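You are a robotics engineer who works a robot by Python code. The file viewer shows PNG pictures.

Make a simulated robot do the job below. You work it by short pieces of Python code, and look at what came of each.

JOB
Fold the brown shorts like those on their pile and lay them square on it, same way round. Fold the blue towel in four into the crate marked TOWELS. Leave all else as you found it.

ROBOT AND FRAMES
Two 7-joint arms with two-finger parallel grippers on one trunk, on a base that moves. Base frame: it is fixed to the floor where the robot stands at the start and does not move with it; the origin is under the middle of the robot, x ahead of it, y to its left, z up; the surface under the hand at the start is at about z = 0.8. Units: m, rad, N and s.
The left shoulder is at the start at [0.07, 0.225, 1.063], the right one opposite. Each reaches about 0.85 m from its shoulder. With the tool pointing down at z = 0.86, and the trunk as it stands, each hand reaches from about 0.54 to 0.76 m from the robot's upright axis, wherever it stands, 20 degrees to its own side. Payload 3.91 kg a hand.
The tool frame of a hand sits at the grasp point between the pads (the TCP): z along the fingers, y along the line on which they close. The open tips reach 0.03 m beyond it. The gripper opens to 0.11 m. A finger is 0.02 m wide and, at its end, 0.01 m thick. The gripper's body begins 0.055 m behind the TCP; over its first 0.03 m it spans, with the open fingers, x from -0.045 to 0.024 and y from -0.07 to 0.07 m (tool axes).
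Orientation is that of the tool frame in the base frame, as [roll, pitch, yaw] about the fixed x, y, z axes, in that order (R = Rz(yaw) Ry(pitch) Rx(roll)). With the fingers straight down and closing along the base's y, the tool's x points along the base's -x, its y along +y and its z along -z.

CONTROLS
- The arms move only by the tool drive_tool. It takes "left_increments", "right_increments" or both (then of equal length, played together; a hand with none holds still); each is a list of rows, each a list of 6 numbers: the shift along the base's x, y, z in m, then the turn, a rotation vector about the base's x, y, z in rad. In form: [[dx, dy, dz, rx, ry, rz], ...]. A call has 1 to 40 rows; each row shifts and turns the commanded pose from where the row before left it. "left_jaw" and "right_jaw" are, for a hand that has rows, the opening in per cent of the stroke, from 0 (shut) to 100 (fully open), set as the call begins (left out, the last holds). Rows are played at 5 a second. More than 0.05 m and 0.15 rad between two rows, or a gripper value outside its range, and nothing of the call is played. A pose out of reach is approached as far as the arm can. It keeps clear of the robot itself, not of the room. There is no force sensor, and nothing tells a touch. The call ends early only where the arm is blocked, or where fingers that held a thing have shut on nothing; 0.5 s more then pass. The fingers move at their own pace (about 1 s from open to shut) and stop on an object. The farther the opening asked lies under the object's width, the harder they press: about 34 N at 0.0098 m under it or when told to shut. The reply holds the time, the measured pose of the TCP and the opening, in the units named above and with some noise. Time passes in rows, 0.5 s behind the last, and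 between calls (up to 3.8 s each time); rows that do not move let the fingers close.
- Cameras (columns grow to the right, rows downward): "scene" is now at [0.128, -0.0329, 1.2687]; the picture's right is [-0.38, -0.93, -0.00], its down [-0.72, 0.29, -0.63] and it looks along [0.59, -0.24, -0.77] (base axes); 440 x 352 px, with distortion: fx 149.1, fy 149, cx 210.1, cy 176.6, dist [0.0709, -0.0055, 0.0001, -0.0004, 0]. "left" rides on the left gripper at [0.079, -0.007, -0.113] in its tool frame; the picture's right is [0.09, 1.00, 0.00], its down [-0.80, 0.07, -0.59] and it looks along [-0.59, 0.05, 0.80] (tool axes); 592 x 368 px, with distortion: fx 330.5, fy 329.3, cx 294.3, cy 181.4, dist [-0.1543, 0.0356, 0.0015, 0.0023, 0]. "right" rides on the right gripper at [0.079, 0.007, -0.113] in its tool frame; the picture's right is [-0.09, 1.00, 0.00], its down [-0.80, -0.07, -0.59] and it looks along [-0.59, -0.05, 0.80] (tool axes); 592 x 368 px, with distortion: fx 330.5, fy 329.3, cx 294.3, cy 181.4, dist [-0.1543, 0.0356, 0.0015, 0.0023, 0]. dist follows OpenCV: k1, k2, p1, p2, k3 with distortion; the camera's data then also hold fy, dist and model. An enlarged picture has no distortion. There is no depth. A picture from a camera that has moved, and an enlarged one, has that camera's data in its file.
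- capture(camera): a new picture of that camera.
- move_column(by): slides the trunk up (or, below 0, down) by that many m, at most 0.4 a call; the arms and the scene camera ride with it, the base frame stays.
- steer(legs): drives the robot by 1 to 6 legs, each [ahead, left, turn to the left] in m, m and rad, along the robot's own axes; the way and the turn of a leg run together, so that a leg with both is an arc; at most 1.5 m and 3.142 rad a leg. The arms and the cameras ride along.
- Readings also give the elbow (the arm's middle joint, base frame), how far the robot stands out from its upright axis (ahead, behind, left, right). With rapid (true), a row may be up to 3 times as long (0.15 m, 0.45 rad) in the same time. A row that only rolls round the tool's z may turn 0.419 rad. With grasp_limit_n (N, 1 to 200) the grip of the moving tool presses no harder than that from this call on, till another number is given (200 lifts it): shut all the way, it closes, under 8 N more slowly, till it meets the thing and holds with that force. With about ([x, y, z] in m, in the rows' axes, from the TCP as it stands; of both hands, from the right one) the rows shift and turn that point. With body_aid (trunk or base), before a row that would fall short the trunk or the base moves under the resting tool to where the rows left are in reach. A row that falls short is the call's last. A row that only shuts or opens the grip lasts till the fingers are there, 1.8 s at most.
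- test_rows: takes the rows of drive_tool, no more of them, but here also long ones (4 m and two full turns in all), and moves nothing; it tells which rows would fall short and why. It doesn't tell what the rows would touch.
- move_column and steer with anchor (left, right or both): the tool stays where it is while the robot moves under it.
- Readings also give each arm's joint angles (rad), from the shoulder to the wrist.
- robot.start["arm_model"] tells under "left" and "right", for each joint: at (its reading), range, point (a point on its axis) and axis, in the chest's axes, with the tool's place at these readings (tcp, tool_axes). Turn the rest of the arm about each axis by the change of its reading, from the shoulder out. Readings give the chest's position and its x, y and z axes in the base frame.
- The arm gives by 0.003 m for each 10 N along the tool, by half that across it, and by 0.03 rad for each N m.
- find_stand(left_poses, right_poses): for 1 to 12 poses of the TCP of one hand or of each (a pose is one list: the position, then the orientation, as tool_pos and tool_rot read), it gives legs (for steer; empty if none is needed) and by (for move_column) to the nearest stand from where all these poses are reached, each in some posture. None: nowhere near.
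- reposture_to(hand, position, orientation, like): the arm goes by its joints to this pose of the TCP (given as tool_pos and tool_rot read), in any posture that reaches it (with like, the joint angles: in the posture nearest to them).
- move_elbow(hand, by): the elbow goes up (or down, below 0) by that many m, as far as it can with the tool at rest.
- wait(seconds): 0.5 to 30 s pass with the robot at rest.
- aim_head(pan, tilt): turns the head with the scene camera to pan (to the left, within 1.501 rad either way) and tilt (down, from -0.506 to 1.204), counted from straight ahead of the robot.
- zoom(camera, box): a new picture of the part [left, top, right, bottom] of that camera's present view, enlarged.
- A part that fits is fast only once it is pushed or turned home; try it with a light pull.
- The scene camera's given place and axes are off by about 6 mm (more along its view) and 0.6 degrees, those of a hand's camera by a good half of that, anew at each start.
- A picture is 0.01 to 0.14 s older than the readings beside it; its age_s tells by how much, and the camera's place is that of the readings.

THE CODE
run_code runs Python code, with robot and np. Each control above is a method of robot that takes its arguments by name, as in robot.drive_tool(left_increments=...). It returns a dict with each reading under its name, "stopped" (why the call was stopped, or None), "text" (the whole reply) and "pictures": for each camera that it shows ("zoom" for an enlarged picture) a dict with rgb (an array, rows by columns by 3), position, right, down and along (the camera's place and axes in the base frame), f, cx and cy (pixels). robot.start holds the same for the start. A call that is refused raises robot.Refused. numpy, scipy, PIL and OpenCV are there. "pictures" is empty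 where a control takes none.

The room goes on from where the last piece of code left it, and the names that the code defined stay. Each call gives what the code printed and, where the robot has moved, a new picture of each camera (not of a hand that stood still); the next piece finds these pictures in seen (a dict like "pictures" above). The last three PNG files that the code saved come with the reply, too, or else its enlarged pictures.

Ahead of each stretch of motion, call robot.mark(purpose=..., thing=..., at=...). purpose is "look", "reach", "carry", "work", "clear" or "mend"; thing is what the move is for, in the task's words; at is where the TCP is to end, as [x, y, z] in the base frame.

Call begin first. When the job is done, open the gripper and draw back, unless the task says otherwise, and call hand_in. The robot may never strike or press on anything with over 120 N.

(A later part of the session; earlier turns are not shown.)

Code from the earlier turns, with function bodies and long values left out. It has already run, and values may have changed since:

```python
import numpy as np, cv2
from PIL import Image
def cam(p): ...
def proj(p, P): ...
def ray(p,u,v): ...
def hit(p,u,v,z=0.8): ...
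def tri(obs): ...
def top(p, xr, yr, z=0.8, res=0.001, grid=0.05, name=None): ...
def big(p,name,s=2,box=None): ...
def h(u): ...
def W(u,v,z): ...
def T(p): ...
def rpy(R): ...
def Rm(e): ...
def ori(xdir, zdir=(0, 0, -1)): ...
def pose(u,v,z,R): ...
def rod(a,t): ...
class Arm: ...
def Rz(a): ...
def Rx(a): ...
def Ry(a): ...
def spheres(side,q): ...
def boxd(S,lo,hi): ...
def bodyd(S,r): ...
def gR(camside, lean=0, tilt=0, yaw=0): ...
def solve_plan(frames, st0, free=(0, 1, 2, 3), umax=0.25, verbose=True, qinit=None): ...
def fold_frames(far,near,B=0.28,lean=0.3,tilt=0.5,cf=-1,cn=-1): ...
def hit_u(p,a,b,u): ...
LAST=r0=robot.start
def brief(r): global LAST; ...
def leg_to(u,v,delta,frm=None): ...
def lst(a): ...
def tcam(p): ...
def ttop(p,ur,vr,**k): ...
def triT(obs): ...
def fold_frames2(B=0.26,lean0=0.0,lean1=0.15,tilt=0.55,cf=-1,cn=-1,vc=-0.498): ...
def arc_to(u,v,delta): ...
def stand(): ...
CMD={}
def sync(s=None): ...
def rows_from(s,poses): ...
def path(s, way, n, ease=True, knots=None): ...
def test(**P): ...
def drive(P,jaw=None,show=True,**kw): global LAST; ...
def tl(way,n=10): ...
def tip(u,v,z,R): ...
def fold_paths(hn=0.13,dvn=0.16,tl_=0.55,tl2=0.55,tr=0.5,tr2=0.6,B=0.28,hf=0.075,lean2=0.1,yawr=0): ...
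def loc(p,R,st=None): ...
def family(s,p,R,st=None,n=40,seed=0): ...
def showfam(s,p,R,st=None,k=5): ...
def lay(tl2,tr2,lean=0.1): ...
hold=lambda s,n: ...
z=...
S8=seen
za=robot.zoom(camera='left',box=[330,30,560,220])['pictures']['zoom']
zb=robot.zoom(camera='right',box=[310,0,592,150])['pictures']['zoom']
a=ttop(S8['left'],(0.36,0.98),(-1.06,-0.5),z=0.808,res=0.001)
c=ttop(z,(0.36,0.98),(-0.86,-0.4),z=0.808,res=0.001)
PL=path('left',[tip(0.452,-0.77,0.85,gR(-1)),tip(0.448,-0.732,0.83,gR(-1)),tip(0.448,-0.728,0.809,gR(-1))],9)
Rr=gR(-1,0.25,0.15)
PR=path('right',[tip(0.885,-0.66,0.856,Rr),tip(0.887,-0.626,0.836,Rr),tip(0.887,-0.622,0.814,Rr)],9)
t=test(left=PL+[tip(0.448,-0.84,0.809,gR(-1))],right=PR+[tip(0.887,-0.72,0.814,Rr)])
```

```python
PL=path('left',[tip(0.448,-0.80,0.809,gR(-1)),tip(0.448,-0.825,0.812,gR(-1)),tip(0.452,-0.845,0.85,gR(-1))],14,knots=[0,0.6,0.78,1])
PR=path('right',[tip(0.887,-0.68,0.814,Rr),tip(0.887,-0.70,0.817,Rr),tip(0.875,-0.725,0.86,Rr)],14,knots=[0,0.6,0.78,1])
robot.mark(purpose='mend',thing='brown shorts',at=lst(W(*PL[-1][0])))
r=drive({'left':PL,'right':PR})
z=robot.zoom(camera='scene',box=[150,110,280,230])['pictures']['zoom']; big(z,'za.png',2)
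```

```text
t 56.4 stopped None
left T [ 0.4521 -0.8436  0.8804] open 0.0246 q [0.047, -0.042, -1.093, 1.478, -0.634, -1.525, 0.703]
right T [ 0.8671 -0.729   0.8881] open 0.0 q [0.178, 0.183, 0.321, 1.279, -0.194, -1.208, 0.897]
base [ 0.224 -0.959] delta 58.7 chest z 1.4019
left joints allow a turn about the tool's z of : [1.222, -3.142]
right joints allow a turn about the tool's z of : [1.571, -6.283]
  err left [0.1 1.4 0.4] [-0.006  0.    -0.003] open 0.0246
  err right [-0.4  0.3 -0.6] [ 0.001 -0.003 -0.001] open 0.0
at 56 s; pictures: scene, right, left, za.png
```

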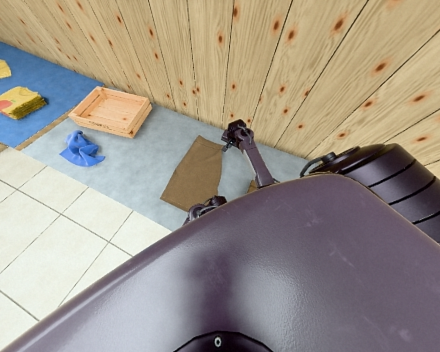

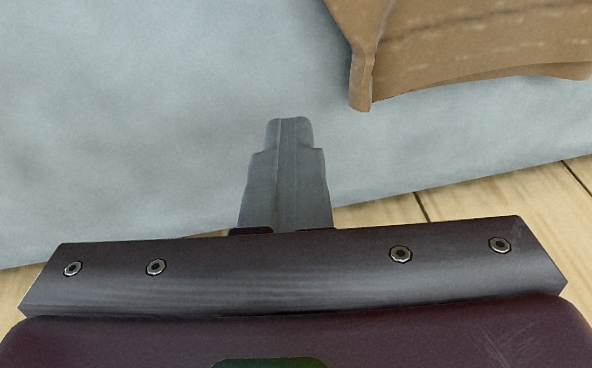

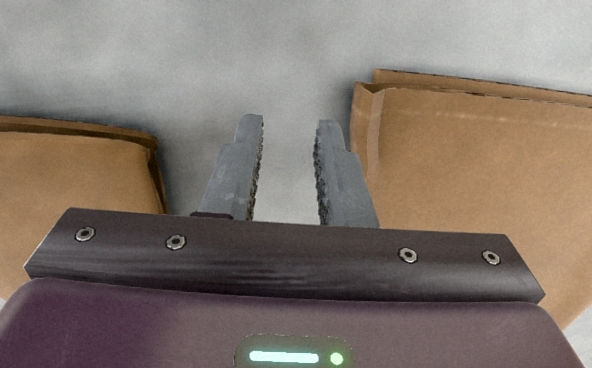

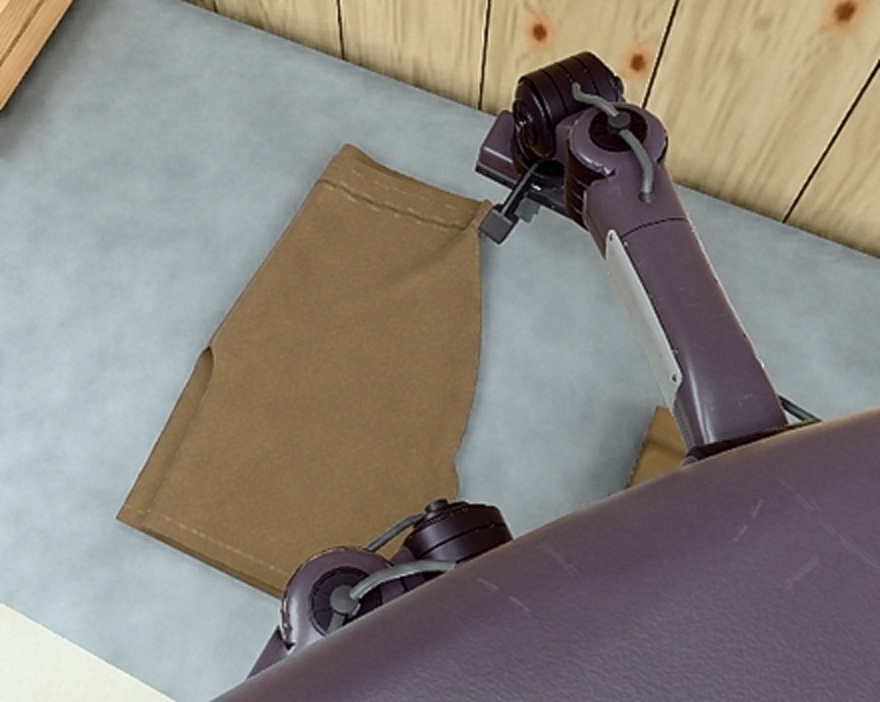

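```python
def hR(side,lean=0,yaw=0,tilt=0):
    # closing along u, camera outward
    sg=1 if side=='left' else -1
    x=np.array([0,sg,0.]); z=np.array([0,0,-1.]); R0=np.stack([x,np.cross(z,x),z],1)
    return Rz(yaw)@Rx(tilt)@Ry(-lean)@R0
def both(u,vl,z,lean,w=0.215): return {'left':tip(u,vl,z,hR('left',lean)),'right':tip(u,vl-w,z,hR('right',lean))}
def step2(B,l4=1.0):
    return [(0,both(0.633,-0.53,0.805,0)),(0,both(0.70,-0.53-(0.435-B)*0.5,1.10,0.45)),(-B,both(0.78,-0.965,1.09,0.55)),(-B,both(0.64,-0.965,0.97,0.8)),(-B,both(0.495,-0.965,0.84,l4)),(-B,both(0.455,-0.965,0.86,l4))]
for B in (0,0.2,0.3,0.435):
    print(B); c,st,Q=solve_plan(step2(B),[0.12,-1.07+B if B else -0.9,0,0.25],umax=0.25,verbose=2 if B==0.3 else 1)
```

```text
0
cost 0.434 stand [ 0.141 -0.842  0.007  0.296]
0.2
cost 0.15 stand [ 0.057 -0.787  0.107  0.291]
0.3
cost 0.112 stand [ 0.043 -0.737  0.076  0.298]
   (0, 'left', 0.0001, array([ 0.69,  0.01, -0.19,  0.6 , -0.42, -1.27, -1.1 ]), np.float64(0.062))
   (0, 'right', 0.0, array([ 0.71, -0.15, -0.32,  0.55, -0.34, -1.25, -0.84]), np.float64(0.04))
   0.115
   (1, 'left', 0.0, array([ 0.67, -0.11, -0.15,  1.41, -0.51, -1.66, -0.96]), np.float64(0.042))
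   (1, 'right', 0.0, array([ 0.61, -0.06, -0.13,  1.52, -0.52, -1.71, -0.85]), np.float64(0.04))
   0.115
   (2, 'left', 0.0001, array([ 0.92, -0.12, -0.4 ,  0.97, -0.32, -1.34, -0.91]), np.float64(0.069))
   (2, 'right', 0.0, array([ 0.74,  0.09, -0.1 ,  1.27, -0.51, -1.44, -0.92]), np.float64(0.078))
   0.115
   (3, 'left', 0.0002, array([ 0.47,  0.34, -0.95,  1.63,  0.11, -1.12, -0.74]), np.float64(0.095))
   (3, 'right', 0.0003, array([ 0.17,  0.57, -0.56,  1.84, -0.04, -1.06, -0.7 ]), np.float64(0.139))
   0.115
   (4, 'left', 0.0003, array([ 0.42,  0.44, -1.69,  1.53,  1.  , -0.8 , -0.8 ]), np.float64(0.1))
   (4, 'right', 0.0004, array([ 0.09,  0.72, -1.31,  1.7 ,  0.95, -0.61, -0.84]), np.float64(0.125))
   0.115
   (5, 'left', 0.0001, array([ 0.45,  0.46, -1.84,  1.65,  1.22, -0.86, -0.91]), np.float64(0.089))
   (5, 'right', 0.0001, array([ 0.14,  0.77, -1.5 ,  1.82,  1.15, -0.66, -0.9 ]), np.float64(0.112))
   0.115
0.435
cost 0.13 stand [ 0.04  -0.663  0.043  0.297]
at 56 s; pictures: none, as the robot has not moved
```

```python
c,st,Q=solve_plan(step2(0),[0.14,-0.84,0,0.335],free=(0,1,2),umax=0.25,verbose=2)
c,st,Q=solve_plan(step2(0),[0.14,-0.84,0,0.28],free=(0,1,2),umax=0.25,verbose=2)
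```

```text
cost 0.694 stand [ 0.156 -0.863  0.055  0.335]
   (0, 'left', 0.0001, array([ 0.21,  0.07,  0.18,  1.17, -0.14, -1.39, -1.67]), np.float64(0.044))
   (0, 'right', 0.0014, array([ 0.69, -0.29, -0.77,  0.47, -0.62, -1.07, -0.18]), np.float64(0.016))
   0.116
   (1, 'left', 0.0, array([ 0.32,  0.07, -0.46,  1.89,  0.18, -1.73, -1.33]), np.float64(0.038))
   (1, 'right', 0.0, array([ 0.24,  0.08, -0.32,  1.97, -0.04, -1.75, -1.15]), np.float64(0.037))
   0.115
   (2, 'left', 0.0002, array([ 0.81, -0.23, -0.79,  1.13, -0.39, -1.44, -0.41]), np.float64(0.04))
   (2, 'right', 0.0001, array([ 0.43, -0.01,  0.53,  1.67, -0.95, -1.54, -1.1 ]), np.float64(0.037))
   0.115
   (3, 'left', 0.0, array([ 0.85,  0.08, -1.63,  1.5 , -0.23, -1.38,  0.25]), np.float64(0.075))
   (3, 'right', 0.0, array([-0.41,  0.05,  0.41,  2.02, -0.52, -0.78, -1.26]), np.float64(0.04))
   0.115
   (4, 'left', 0.0007, array([ 0.8 , -0.24, -2.38,  1.25, -0.09, -1.52,  0.84]), np.float64(0.024))
   (4, 'right', 0.0, array([-0.81,  0.06,  0.27,  1.74, -0.21,  0.07, -1.43]), np.float64(0.04))
   0.115
   (5, 'left', 0.0007, array([ 0.79, -0.23, -2.35,  1.37, -0.2 , -1.65,  0.92]), np.float64(0.022))
   (5, 'right', 0.0002, array([-0.96,  0.05,  0.28,  1.84, -0.2 ,  0.12, -1.41]), np.float64(0.038))
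   0.115
cost 0.461 stand [ 0.131 -0.832 -0.009  0.28 ]
   (0, 'left', 0.0, array([ 0.2 ,  0.05,  0.2 ,  1.34, -0.15, -1.55, -1.62]), np.float64(0.04))
   (0, 'right', 0.0005, array([ 0.77, -0.27, -0.74,  0.53, -0.9 , -1.13, -0.01]), np.float64(0.031))
   0.115
   (1, 'left', 0.0003, array([ 0.46,  0.03, -0.42,  1.85,  0.1 , -1.86, -1.24]), np.float64(0.038))
   (1, 'right', 0.0003, array([ 0.42,  0.05, -0.32,  1.89,  0.15, -1.86, -1.4 ]), np.float64(0.037))
   0.115
   (2, 'left', 0.0003, array([ 0.93, -0.29, -0.68,  1.03, -0.4 , -1.5 , -0.43]), np.float64(0.051))
   (2, 'right', 0.0, array([ 0.59, -0.01,  0.42,  1.59, -0.43, -1.62, -1.57]), np.float64(0.05))
   0.115
   (3, 'left', 0.0, array([ 0.81,  0.05, -1.43,  1.52, -0.23, -1.47,  0.1 ]), np.float64(0.069))
   (3, 'right', 0.0, array([-0.16,  0.04,  0.51,  2.  , -0.82, -0.95, -1.14]), np.float64(0.04))
   0.115
   (4, 'left', 0.0001, array([ 0.86, -0.17, -2.21,  1.37,  0.  , -1.59,  0.63]), np.float64(0.041))
   (4, 'right', 0.0, array([-0.75,  0.05,  0.39,  1.89, -0.39, -0.11, -1.41]), np.float64(0.04))
   0.115
   (5, 'left', 0.0001, array([ 0.85, -0.18, -2.2 ,  1.48, -0.08, -1.71,  0.7 ]), np.float64(0.038))
   (5, 'right', 0.0, array([-0.91,  0.05,  0.41,  1.99, -0.38, -0.06, -1.36]), np.float64(0.04))
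   0.115
at 56 s; pictures: none, as the robot has not moved
```

```python
L=arc_to(0.11,-0.70,0); print(L)
robot.mark(purpose='reach',thing='brown shorts',at=lst(W(0.33,-0.835,0.88)))
r=robot.steer(legs=[L]); brief(r)
r=robot.aim_head(pan=-0.15,tilt=0.95); brief(r); sync()
```

```text
[0.028579917295083693, 0.2945239543554993, -1.024889357189107]
t 59.9 stopped None
left T [ 0.3299 -0.8275  0.8802] open 0.0246 q [0.047, -0.04, -1.093, 1.48, -0.634, -1.525, 0.703]
right T [ 0.6482 -1.1181  0.8891] open 0.0 q [0.178, 0.183, 0.321, 1.281, -0.194, -1.21, 0.897]
base [ 0.115 -0.698] delta 0.7 chest z 1.4019
t 61.1 stopped None
left T [ 0.3299 -0.8279  0.8801] open 0.0246 q [0.047, -0.042, -1.093, 1.478, -0.634, -1.525, 0.703]
right T [ 0.6482 -1.1184  0.8888] open 0.0 q [0.178, 0.183, 0.321, 1.281, -0.194, -1.21, 0.897]
base [ 0.115 -0.698] delta 0.7 chest z 1.4019
at 61 s; pictures: scene, right, left
```

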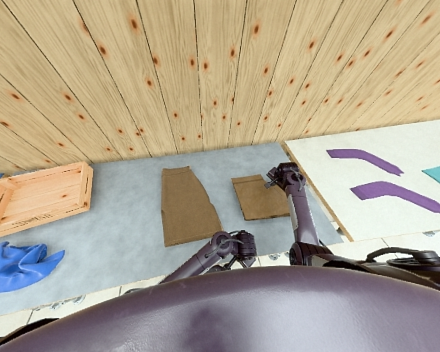

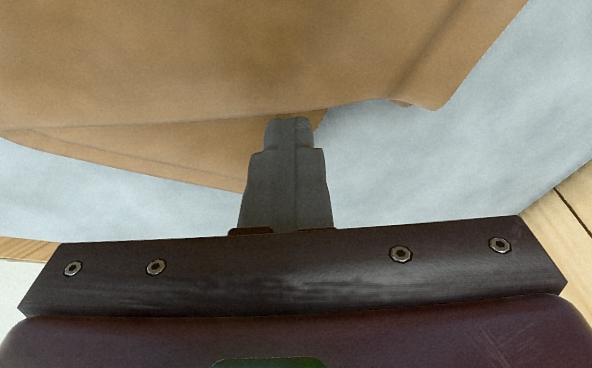

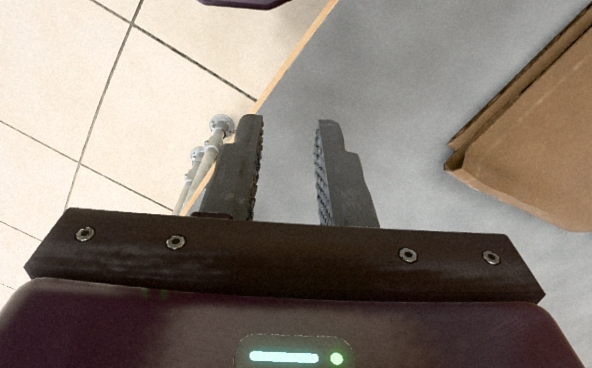

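```python
S9=seen
z=robot.zoom(camera='scene',box=[150,150,300,260])['pictures']['zoom']; Z9=z
ttop(z,(0.36,0.98),(-1.3,-0.4),z=0.806,res=0.001,name='za.png')
z=robot.zoom(camera='scene',box=[140,160,250,252])['pictures']['zoom']; big(z,'zb.png',2)
ttop(Z9,(0.4,0.85),(-1.3,-0.85),z=0.826,res=0.001,name='zc.png')
```

```text
at 61 s; pictures: za.png, zb.png, zc.png
```

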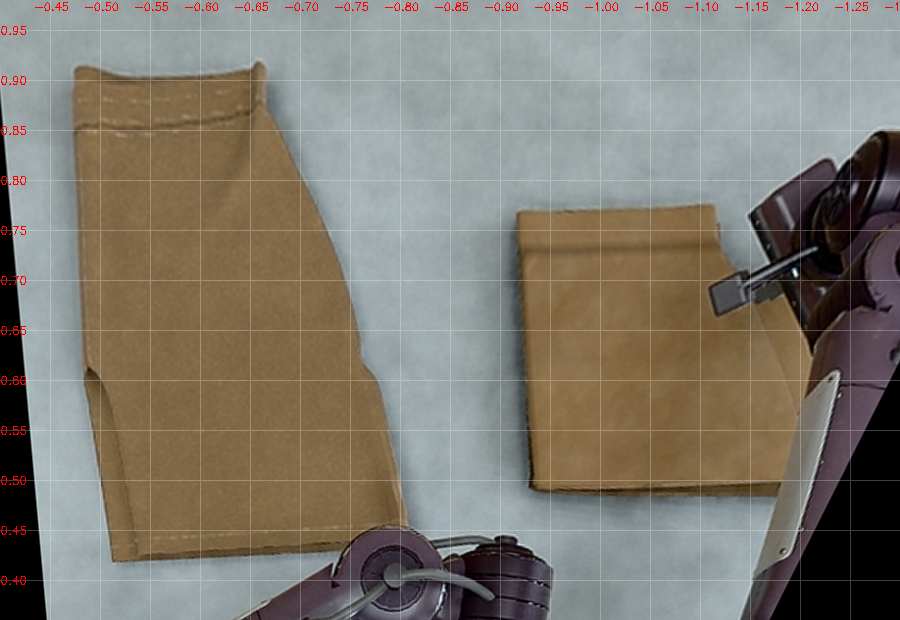

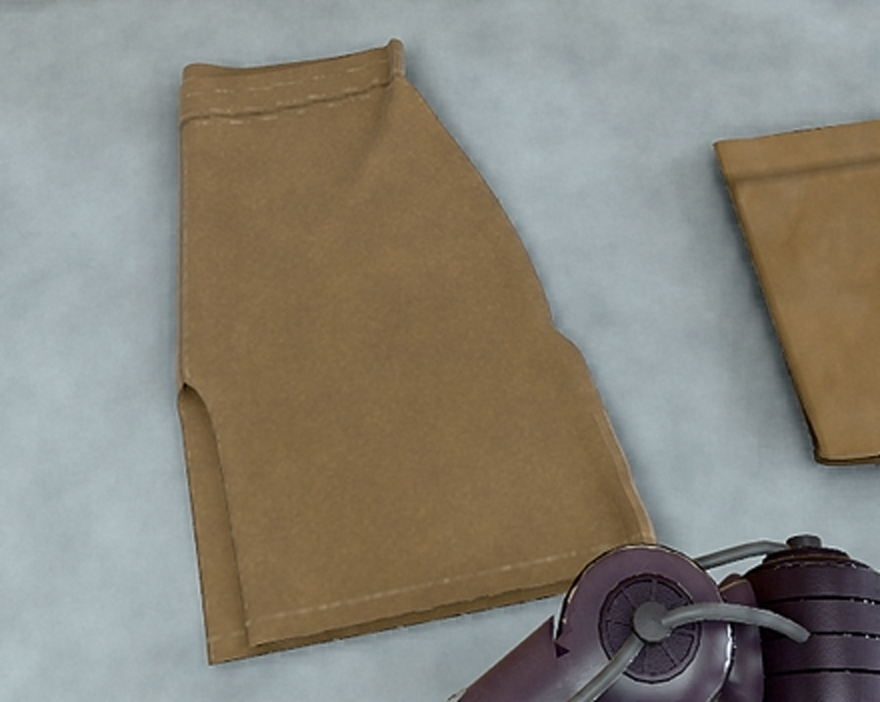

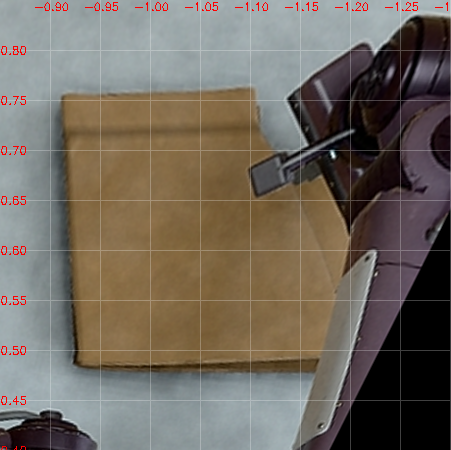

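```python
yw=np.radians(2.2)
gl=(0.630,-0.522); gr=(0.638,-0.738)
PL=path('left',[tip(0.50,-0.66,0.90,Rz(0.25)@hR('left',0,yw)),tip(*gl,0.85,hR('left',0,yw))],19)
PR=path('right',[tip(0.645,-0.93,0.90,Rz(-1.25)@hR('right',0,yw)),tip(*gr,0.85,hR('right',0,yw))],19)
print(np.abs(np.array(rows_from('right',PR))[:,3:]).max(0), max(np.linalg.norm(a[3:]) for a in rows_from('right',PR)))
ex=lambda s,g:[tip(*g,0.804,hR(s,0,yw)),tip(g[0]+0.02,g[1],0.95,hR(s,0.2,yw)),tip(g[0]+0.06,g[1]-0.06,1.11,hR(s,0.45,yw))]
t=test(left=PL+ex('left',gl),right=PR+ex('right',gr))
```

```text
[0.00266161 0.04161187 0.18029314] 0.1850520159711097
TEST: every row is in reach
at 61 s; pictures: scene
```

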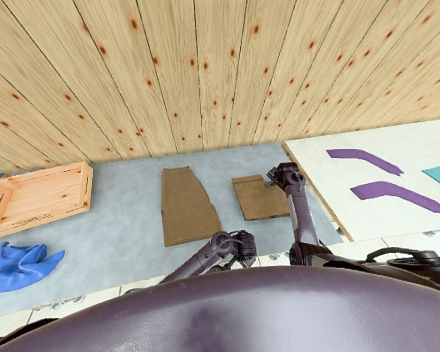

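```python
PL=path('left',[tip(0.50,-0.66,0.90,Rz(0.25)@hR('left',0,yw)),tip(*gl,0.85,hR('left',0,yw))],25)
PR=path('right',[tip(0.645,-0.93,0.90,Rz(-1.25)@hR('right',0,yw)),tip(*gr,0.85,hR('right',0,yw))],25)
print(max(np.linalg.norm(a[3:]) for a in rows_from('right',PR)))
robot.mark(purpose='reach',thing='brown shorts',at=lst(W(*PL[-1][0])))
r=drive({'left':PL,'right':PR},jaw={'left':0.06,'right':0.06})
S10=seen if False else r['pictures']
print(S10.keys())
```

```text
0.14117924436536047
t 68.2 stopped None
left T [ 0.6301 -0.5217  0.8796] open 0.0597 q [0.262, 0.01, -0.08, 1.243, -0.436, -1.489, -1.033]
right T [ 0.6378 -0.7385  0.8795] open 0.0594 q [0.545, -0.014, -0.447, 0.908, -0.948, -1.306, -0.269]
base [ 0.115 -0.698] delta 0.7 chest z 1.4016
left joints allow a turn about the tool's z of : [4.189, -2.443]
right joints allow a turn about the tool's z of : [2.094, -4.189]
  err left [ 0.1  0.3 -0.4] [-0.005 -0.002  0.001] open 0.0597
  err right [-0.2 -0.5 -0.5] [-0.002  0.006 -0.003] open 0.0594
dict_keys([])
at 68 s; pictures: scene, right, left
```

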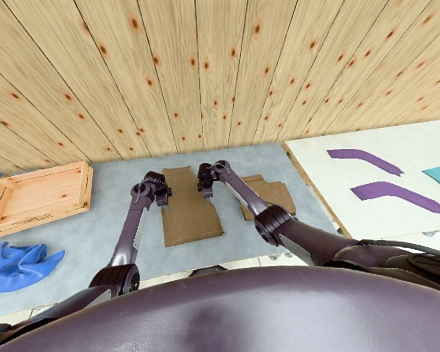

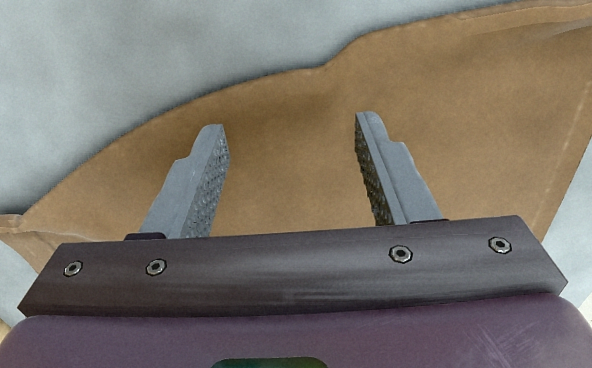

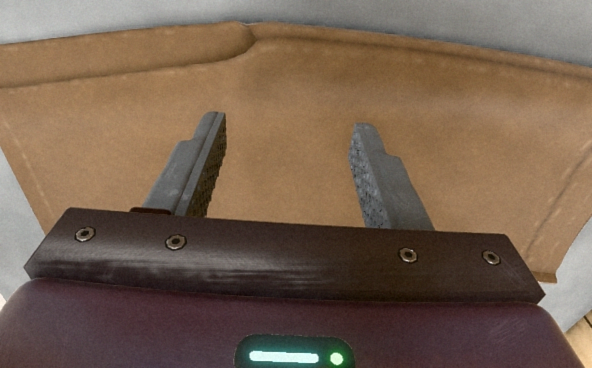

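```python
S10=seen
def marks(im,ur,vr,res,pts,col=(0,255,0)):
    for u,v in pts: cv2.circle(im,(int(round((vr[1]-v)/res)),int(round((ur[1]-u)/res))),3,col,-1)
    return im
ur=(0.38,0.95)
a=ttop(S10['left'],ur,(-0.72,-0.42),z=0.806,res=0.0007); marks(a,ur,(-0.72,-0.42),0.0007,[(gl[0]+d,gl[1]+e) for d in(-.03,.03) for e in(-.01,.01)])
b=ttop(S10['right'],ur,(-0.85,-0.55),z=0.806,res=0.0007); marks(b,ur,(-0.85,-0.55),0.0007,[(gr[0]+d,gr[1]+e) for d in(-.03,.03) for e in(-.01,.01)])
Image.fromarray(np.hstack([a,b])).save('za.png')
```

```text
at 68 s; pictures: za.png
```

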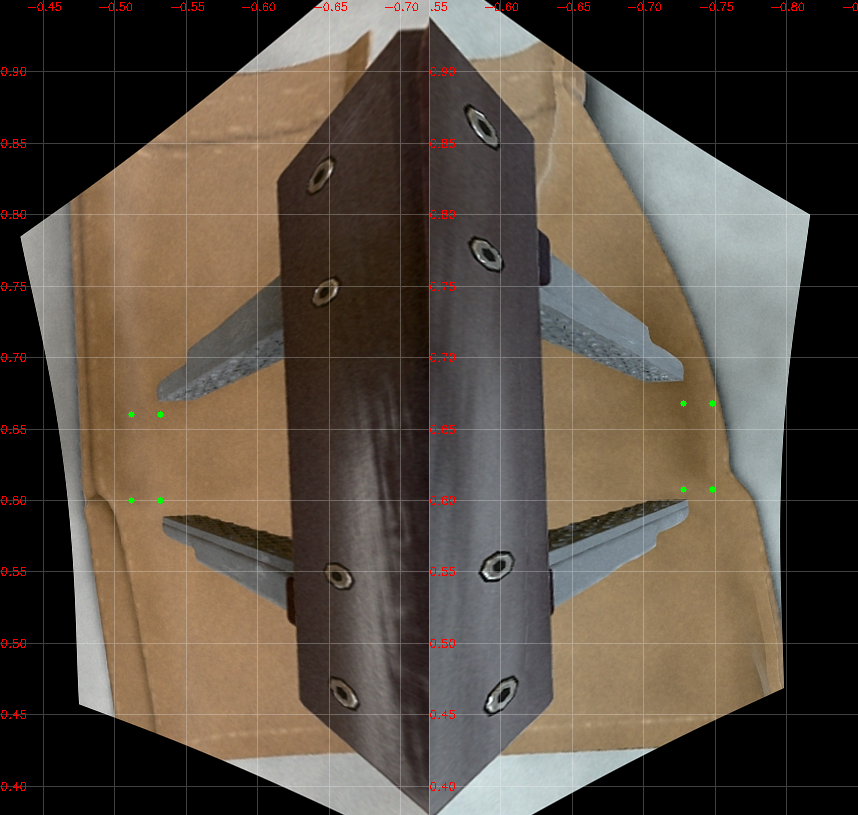

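```python
gl=(0.624,-0.513); gr=(0.632,-0.728)
PL=path('left',[tip(*gl,0.82,hR('left',0,yw)),tip(*gl,0.803,hR('left',0,yw))],6)
PR=path('right',[tip(*gr,0.82,hR('right',0,yw)),tip(*gr,0.803,hR('right',0,yw))],6)
robot.mark(purpose='reach',thing='brown shorts',at=lst(W(*PL[-1][0])))
r=drive({'left':PL,'right':PR})
```

```text
t 69.9 stopped None
left T [ 0.6243 -0.5129  0.8348] open 0.0597 q [0.276, 0.052, -0.129, 1.101, -0.405, -1.342, -1.035]
right T [ 0.6321 -0.7286  0.8339] open 0.0594 q [0.585, -0.026, -0.593, 0.735, -0.764, -1.14, -0.356]
base [ 0.115 -0.698] delta 0.7 chest z 1.4018
left joints allow a turn about the tool's z of : [4.014, -1.92]
right joints allow a turn about the tool's z of : [1.571, -4.189]
  err left [0.3 0.1 1.8] [-0.005 -0.006  0.001] open 0.0597
  err right [ 0.1 -0.6  0.9] [-0.004  0.003 -0.003] open 0.0594
at 70 s; pictures: scene, right, left
```

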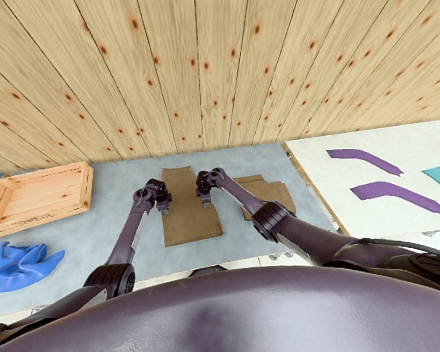

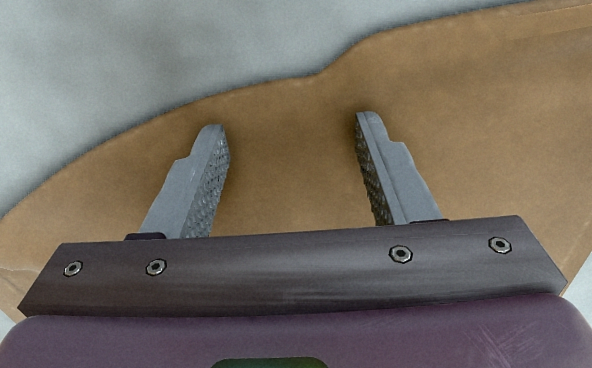

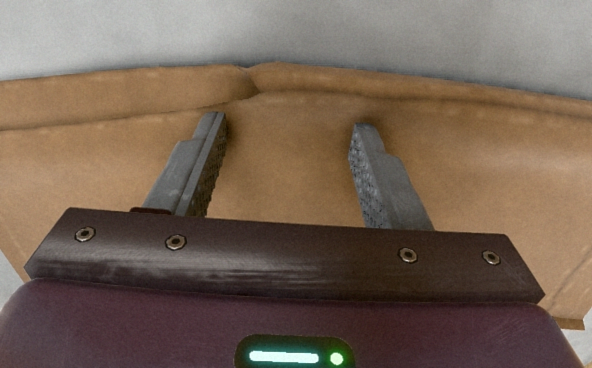

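```python
PL=[tip(*gl,0.8025,hR('left',0,yw))]*8; PR=[tip(*gr,0.8017,hR('right',0,yw))]*8
robot.mark(purpose='reach',thing='brown shorts',at=lst(W(*PL[-1][0])))
r=drive({'left':PL,'right':PR},jaw={'left':0,'right':0},grasp_limit_n=7)
def zz(name='za.png',box=[150,10,440,200]):
    za=robot.zoom(camera='left',box=box)['pictures']['zoom']; zb=robot.zoom(camera='right',box=box)['pictures']['zoom']
    Image.fromarray(np.hstack([za['rgb'],zb['rgb']])).save(name); return za,zb
zz()
z=robot.zoom(camera='scene',box=[130,155,250,252])['pictures']['zoom']; big(z,'zb.png',2)
```

```text
t 72.6 stopped None
left T [ 0.6256 -0.513   0.8348] open 0.0267 q [0.283, 0.052, -0.131, 1.094, -0.405, -1.342, -1.035]
right T [ 0.6322 -0.7277  0.8337] open 0.0316 q [0.581, -0.023, -0.595, 0.744, -0.764, -1.131, -0.36]
base [ 0.115 -0.698] delta 0.7 chest z 1.4017
left joints allow a turn about the tool's z of : [4.014, -1.92]
right joints allow a turn about the tool's z of : [1.571, -4.189]
  err left [ 1.6 -0.   2.3] [-0.004 -0.004  0.001] open 0.0267
  err right [0.2 0.3 2. ] [ 0.005 -0.001  0.002] open 0.0316
at 73 s; pictures: scene, right, left, za.png, zb.png
```

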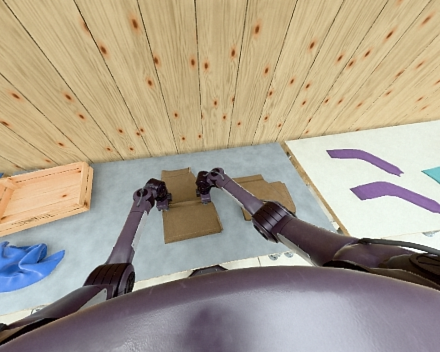

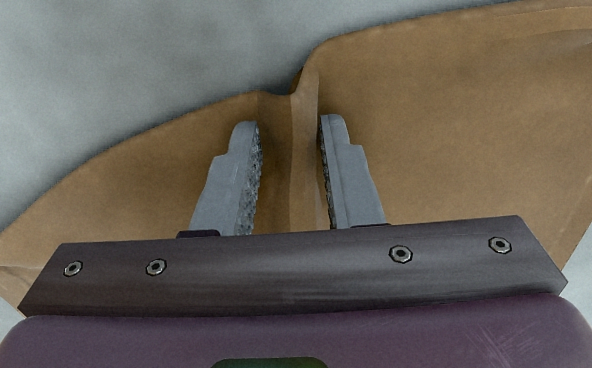

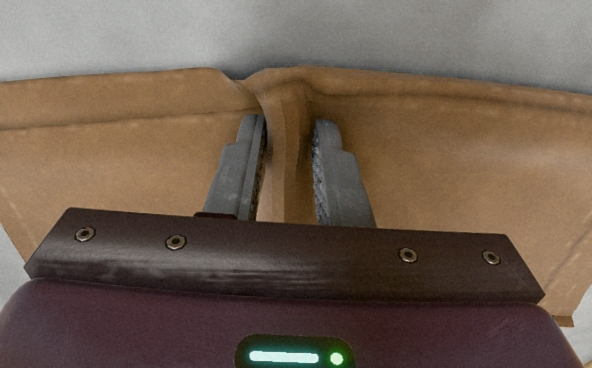

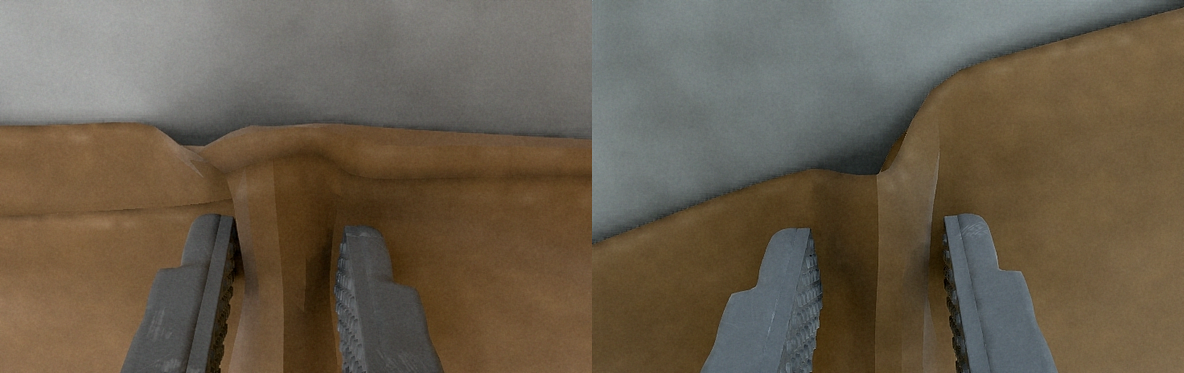

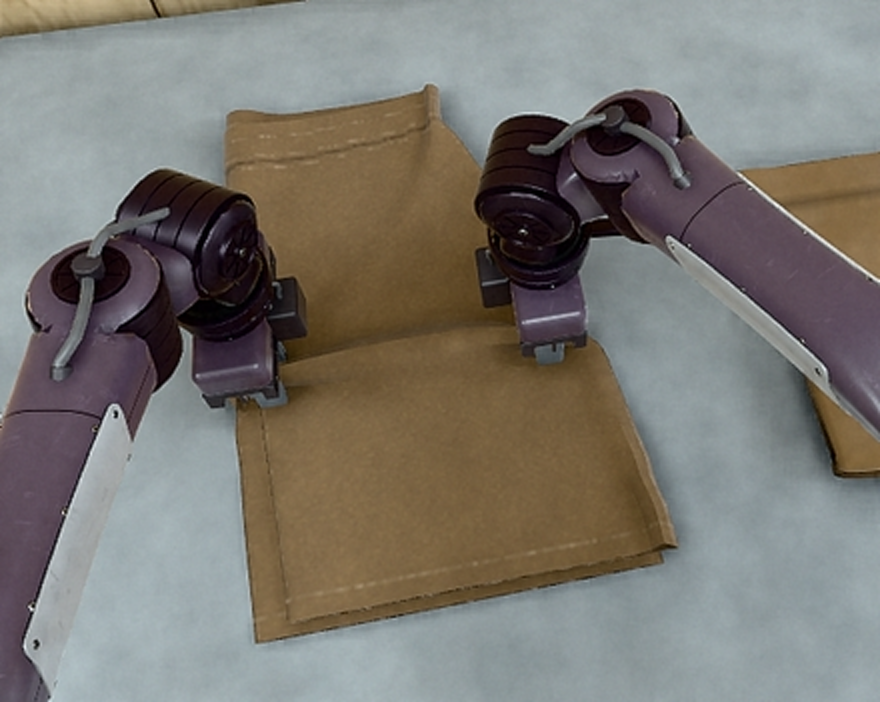

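```python
a=ttop(Z9,(0.38,0.95),(-0.85,-0.44),z=0.806,res=0.001); b=ttop(z,(0.38,0.95),(-0.85,-0.44),z=0.806,res=0.001)
r=drive({'left':PL[:6],'right':PR[:6]},jaw={'left':0,'right':0},grasp_limit_n=7.9)
zz()
z=robot.zoom(camera='scene',box=[130,155,250,252])['pictures']['zoom']
c=ttop(z,(0.38,0.95),(-0.85,-0.44),z=0.806,res=0.001)
Image.fromarray(np.hstack([a,b,c])).save('zb.png')
```

```text
t 74.8 stopped None
left T [ 0.626  -0.5131  0.835 ] open 0.0162 q [0.283, 0.052, -0.129, 1.093, -0.408, -1.344, -1.035]
right T [ 0.633  -0.7276  0.8341] open 0.0122 q [0.583, -0.023, -0.592, 0.74, -0.768, -1.129, -0.361]
base [ 0.115 -0.698] delta 0.7 chest z 1.4017
left joints allow a turn about the tool's z of : [4.014, -1.92]
right joints allow a turn about the tool's z of : [1.571, -4.189]
  err left [ 2.  -0.1  2.5] [-0.005 -0.004  0.001] open 0.0162
  err right [1.  0.4 2.4] [ 0.009 -0.001  0.004] open 0.0122
at 75 s; pictures: scene, right, left, za.png, zb.png
```

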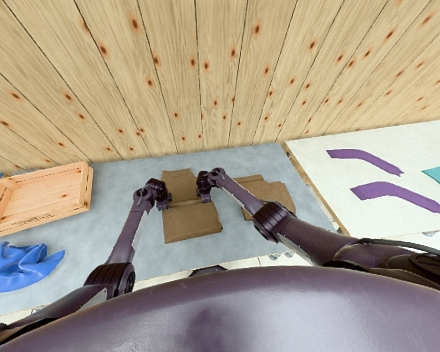

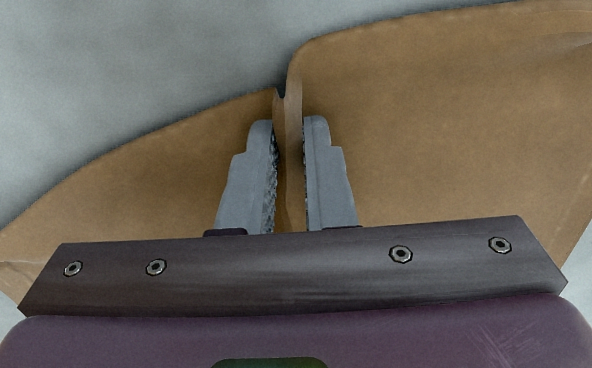

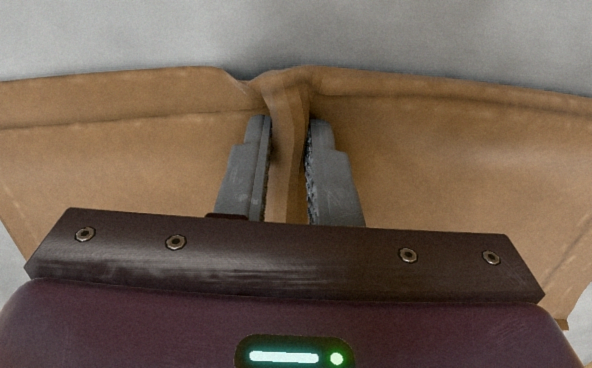

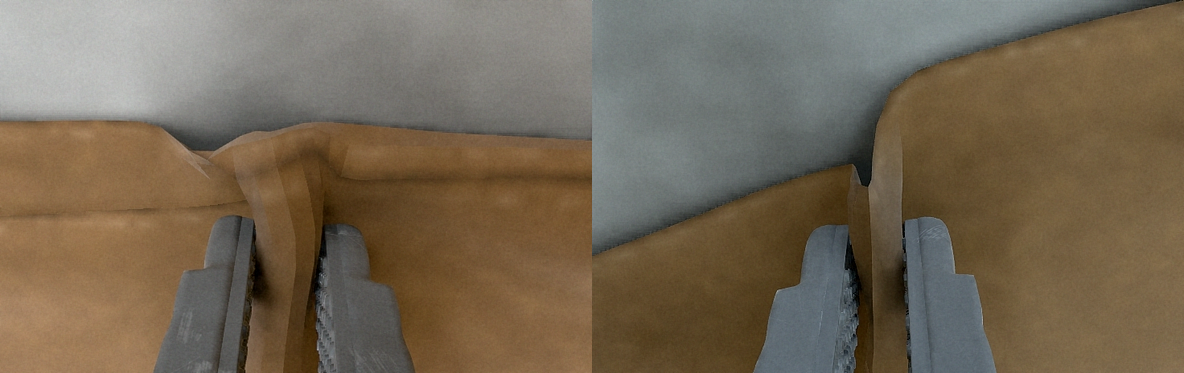

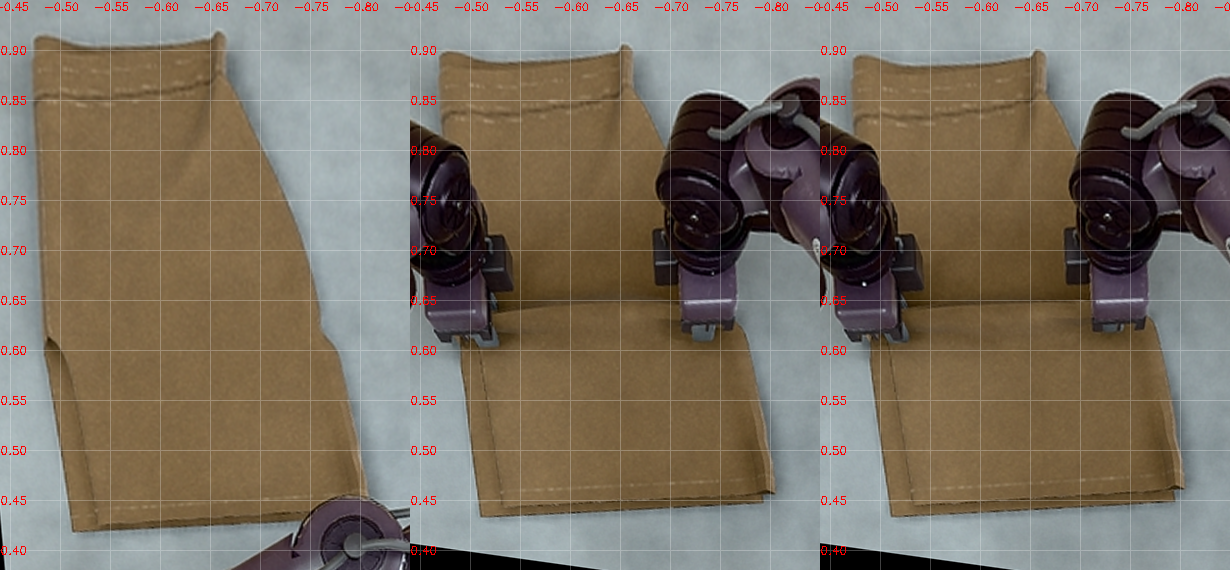

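```python
r=drive({'left':PL[:4],'right':PR[:4]},jaw={'left':0,'right':0},grasp_limit_n=35,show=False)
zz('zc.png')
PL=path('left',[tip(gl[0],gl[1],0.90,hR('left',0.1,yw))],7); PR=path('right',[tip(gr[0],gr[1],0.90,hR('right',0.1,yw))],7)
robot.mark(purpose='work',thing='brown shorts',at=lst(W(*PL[-1][0])))
r=drive({'left':PL,'right':PR})
z=robot.zoom(camera='scene',box=[130,150,250,247])['pictures']['zoom']; big(z,'zb.png',2)
```

```text
err left [ 3.1 -1.5  5. ] [-0.01  -0.012  0.001] open 0.0075
  err right [0.5 0.5 2.5] [ 0.002 -0.006  0.006] open 0.0078
t 78.1 stopped None
left T [ 0.621  -0.5126  0.9295] open 0.0075 q [0.159, 0.003, -0.035, 1.504, -0.497, -1.56, -1.009]
right T [ 0.6289 -0.7286  0.9291] open 0.0078 q [0.435, -0.023, -0.382, 1.192, -1.059, -1.45, -0.168]
base [ 0.115 -0.698] delta 0.7 chest z 1.4016
left joints allow a turn about the tool's z of : [2.967, -3.665]
right joints allow a turn about the tool's z of : [3.316, -4.363]
  err left [-0.1  0.5 -0.4] [-0.002  0.002  0.003] open 0.0075
  err right [-0.1 -0.4 -0.8] [-0.002  0.004 -0.005] open 0.0078
at 78 s; pictures: scene, right, left, zc.png, zb.png
```

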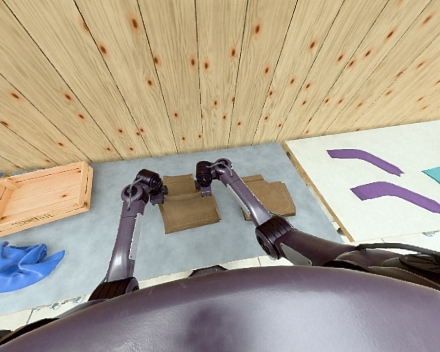

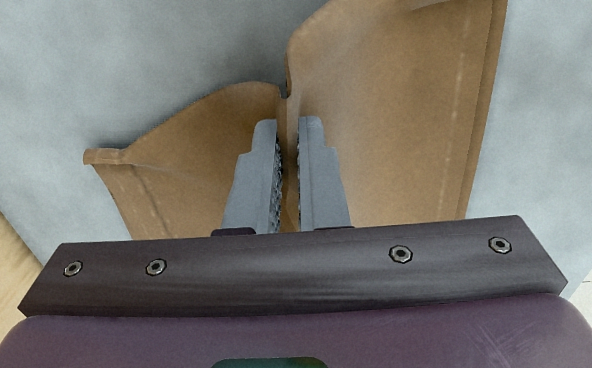

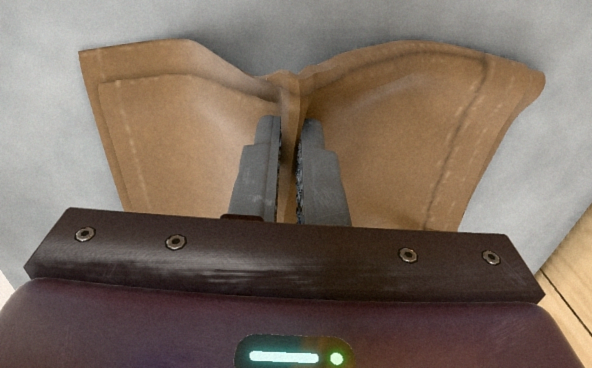

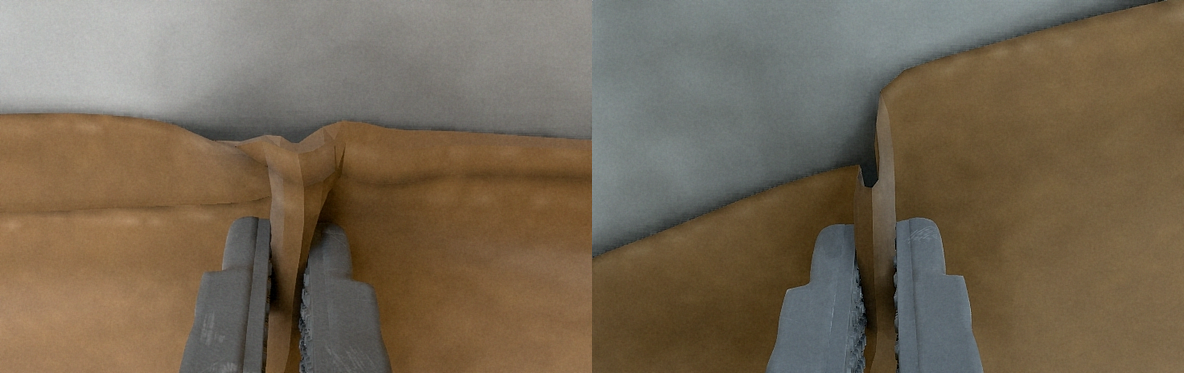

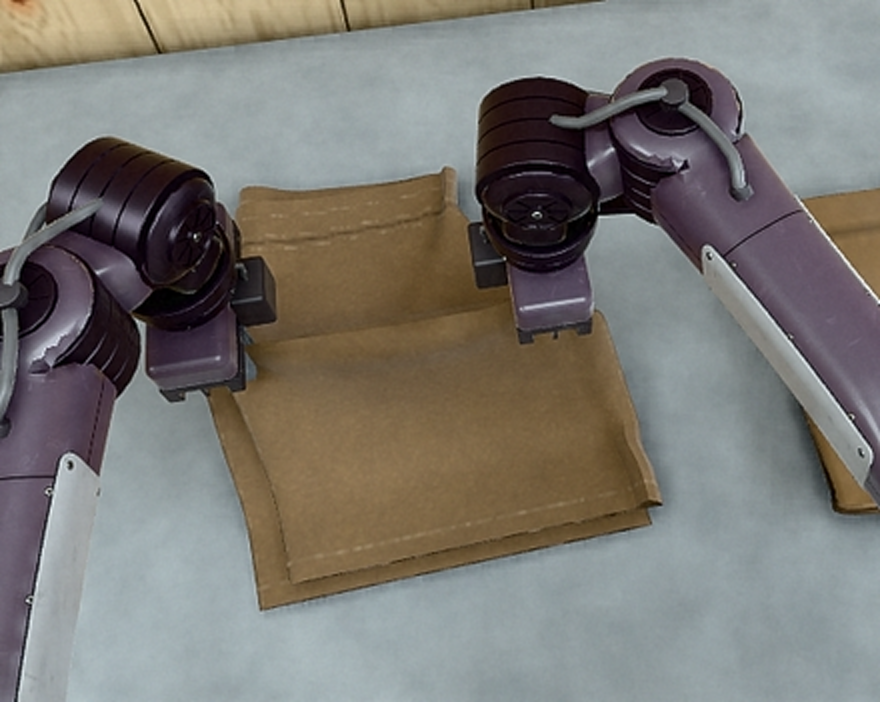

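```python
def pair(u,vl,z,lean,yaw,w=0.215):
    return tip(u,vl,z,hR('left',lean,yaw)), tip(u+w*np.sin(yaw),vl-w*np.cos(yaw),z,hR('right',lean,yaw))
def path2(way,n,**k):
    return path('left',[w[0] for w in way],n,**k),path('right',[w[1] for w in way],n,**k)
PL,PR=path2([pair(0.635,-0.515,1.02,0.28,yw),pair(0.68,-0.55,1.10,0.42,yw),pair(0.74,-0.60,1.115,0.5,yw)],16)
for du in (0.0,0.04):
  for l4 in (1.0,1.15):
    sv=dict(CMD); CMD['left']=PL[-1]; CMD['right']=PR[-1]
    P2=path2([pair(0.78+du,-0.60,1.08,0.55,yw),pair(0.66+du,-0.605,0.985,0.8,yw),pair(0.50+du,-0.61,0.845,l4,yw),pair(0.44+du,-0.61,0.865,l4,yw)],22)
    CMD.update(sv); print(du,l4)
    test(left=PL+P2[0],right=PR+P2[1])
```

```text
0.0 1.0
TEST: every row is in reach
0.0 1.15
TEST: every row is in reach
0.04 1.0
TEST: every row is in reach
0.04 1.15
TEST: every row is in reach
at 78 s; pictures: scene
```

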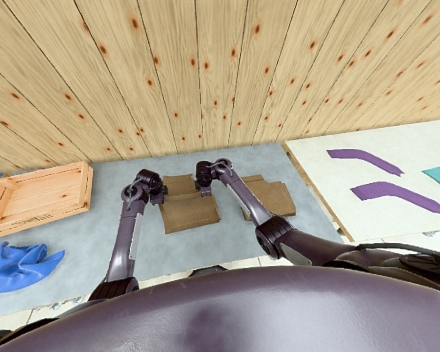

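```python
robot.mark(purpose='carry',thing='brown shorts',at=lst(W(*PL[-1][0])))
r=drive({'left':PL,'right':PR})
z=robot.zoom(camera='scene',box=[130,110,330,270])['pictures']['zoom']; big(z,'zb.png',2)
if r['stopped'] is None and min(r['left_opening'],r['right_opening'])>0.006:
    b=LAST['robot x, y, heading']; bt=T([b[0],b[1],0])
    d,a=leg_to(bt[0]-0.005,bt[1]-0.35,0)
    robot.mark(purpose='carry',thing='brown shorts',at=lst(W(*(PL[-1][0]+np.array([-0.005,-0.35,0])))))
    r=robot.steer(legs=[[float(d[0]),float(d[1]),0.0]]); brief(r); sync()
    z=robot.zoom(camera='scene',box=[100,110,300,270])['pictures']['zoom']; big(z,'zc.png',2)
```

```text
t 83.3 stopped None
left T [ 0.7262 -0.6005  1.1405] open 0.0075 q [0.492, -0.023, -0.267, 1.641, -0.461, -1.646, -0.824]
right T [ 0.7343 -0.8159  1.1403] open 0.0075 q [0.463, -0.03, -0.152, 1.663, -0.44, -1.632, -1.009]
base [ 0.115 -0.698] delta 0.7 chest z 1.4017
left joints allow a turn about the tool's z of : [2.967, -5.236]
right joints allow a turn about the tool's z of : [5.411, -2.793]
  err left [ 0.5  0.  -0.8] [-0.002  0.    -0.004] open 0.0075
  err right [ 0.5 -0.5 -1. ] [-0.003  0.     0.002] open 0.0075
t 86.3 stopped None
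left T [ 0.722  -0.9414  1.1404] open 0.0075 q [0.492, -0.023, -0.267, 1.641, -0.461, -1.646, -0.822]
right T [ 0.73   -1.157   1.1397] open 0.0075 q [0.459, -0.035, -0.147, 1.665, -0.44, -1.632, -1.012]
base [ 0.108 -1.037] delta 0.4 chest z 1.4017
at 86 s; pictures: scene, right, left, zb.png, zc.png
```

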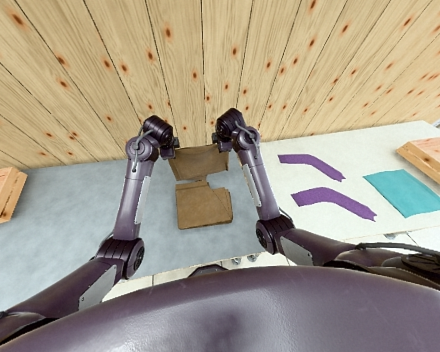

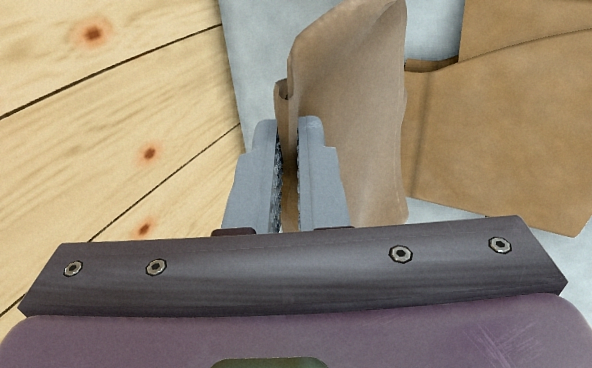

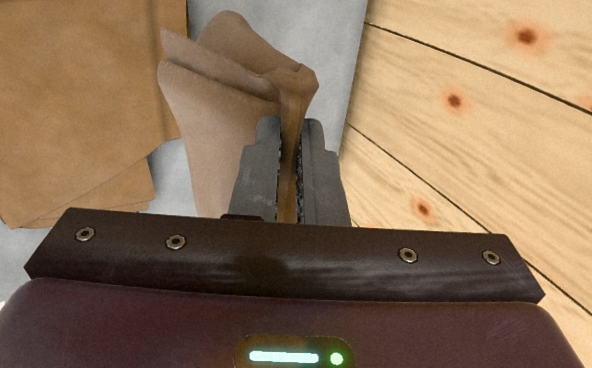

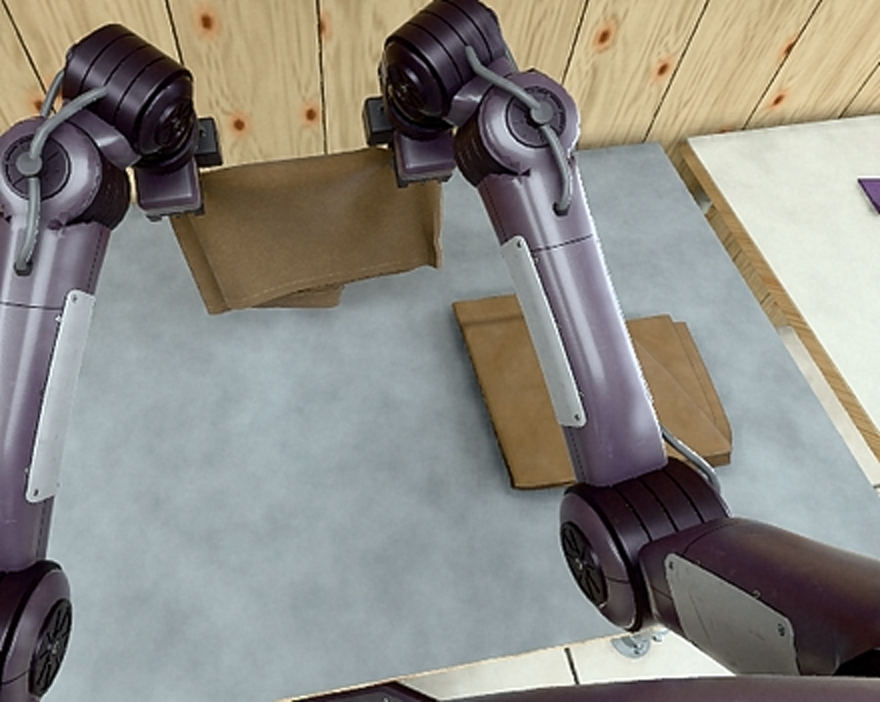

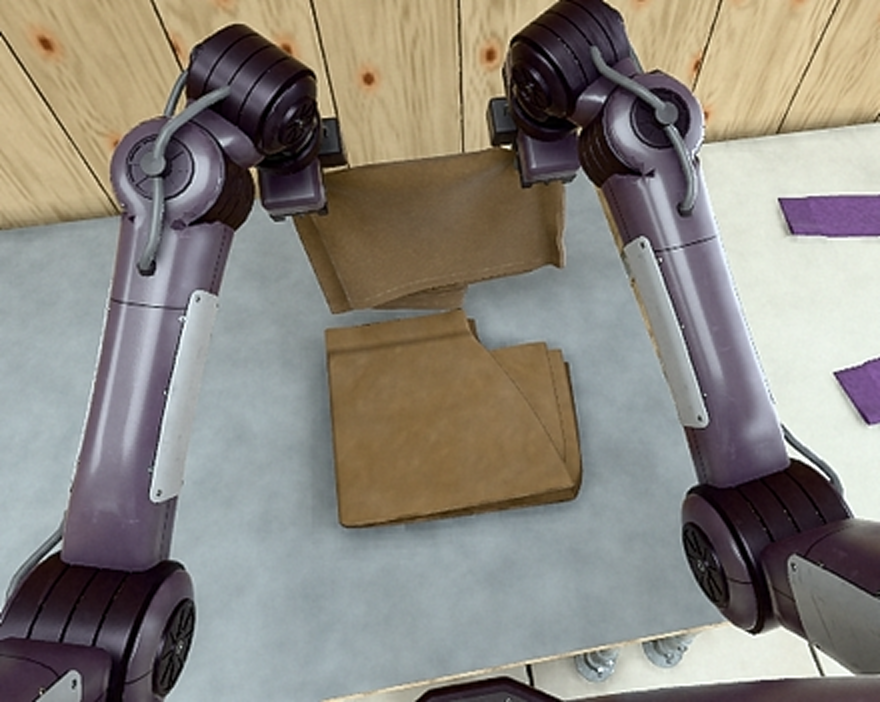

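```python
S11=seen; Z11=z
z2=robot.zoom(camera='scene',box=[160,135,250,235])['pictures']['zoom']; big(z2,'za.png',2)
a=ttop(z2,(0.42,0.82),(-1.28,-0.86),z=0.826,res=0.001)
b=ttop(S11['left'],(0.42,0.82),(-1.28,-0.86),z=0.826,res=0.001)
c=ttop(S11['right'],(0.42,0.82),(-1.28,-0.86),z=0.826,res=0.001)
Image.fromarray(np.hstack([a,b,c])).save('zb.png')
print('lower leg inner',triT([(Z11,h(333),h(313)),(S11['left'],162,28)]))
print('top leg inner',triT([(Z11,h(345),h(310)),(S11['left'],158,64)]))
print('outer hem',triT([(Z11,h(563),h(267)),(S11['right'],404,2)]))
print('pile near-left',triT([(Z11,h(342),h(523)),(S11['right'],574,236)]))
print('pile far-right',triT([(Z11,h(463),h(309)),(S11['left'],180,137)]))
print('pile hem',triT([(Z11,h(544),h(342)),(S11['left'],155,203)]))
zz('zc.png',box=[130,0,430,240])
```

```text
lower leg inner (array([ 0.7081, -0.9291,  0.9253]), array([0.0036, 0.0036]))
top leg inner (array([ 0.697 , -0.9502,  0.9489]), array([0.0005, 0.0005]))
outer hem (array([ 0.7249, -1.2065,  0.9579]), array([0.0102, 0.0102]))
pile near-left (array([ 0.4873, -0.9222,  0.831 ]), array([0.0007, 0.0007]))
pile far-right (array([ 0.7372, -1.0866,  0.8489]), array([0.0097, 0.0097]))
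pile hem (array([ 0.6891, -1.194 ,  0.8303]), array([0.0018, 0.0018]))
at 88 s; pictures: za.png, zb.png, zc.png
```

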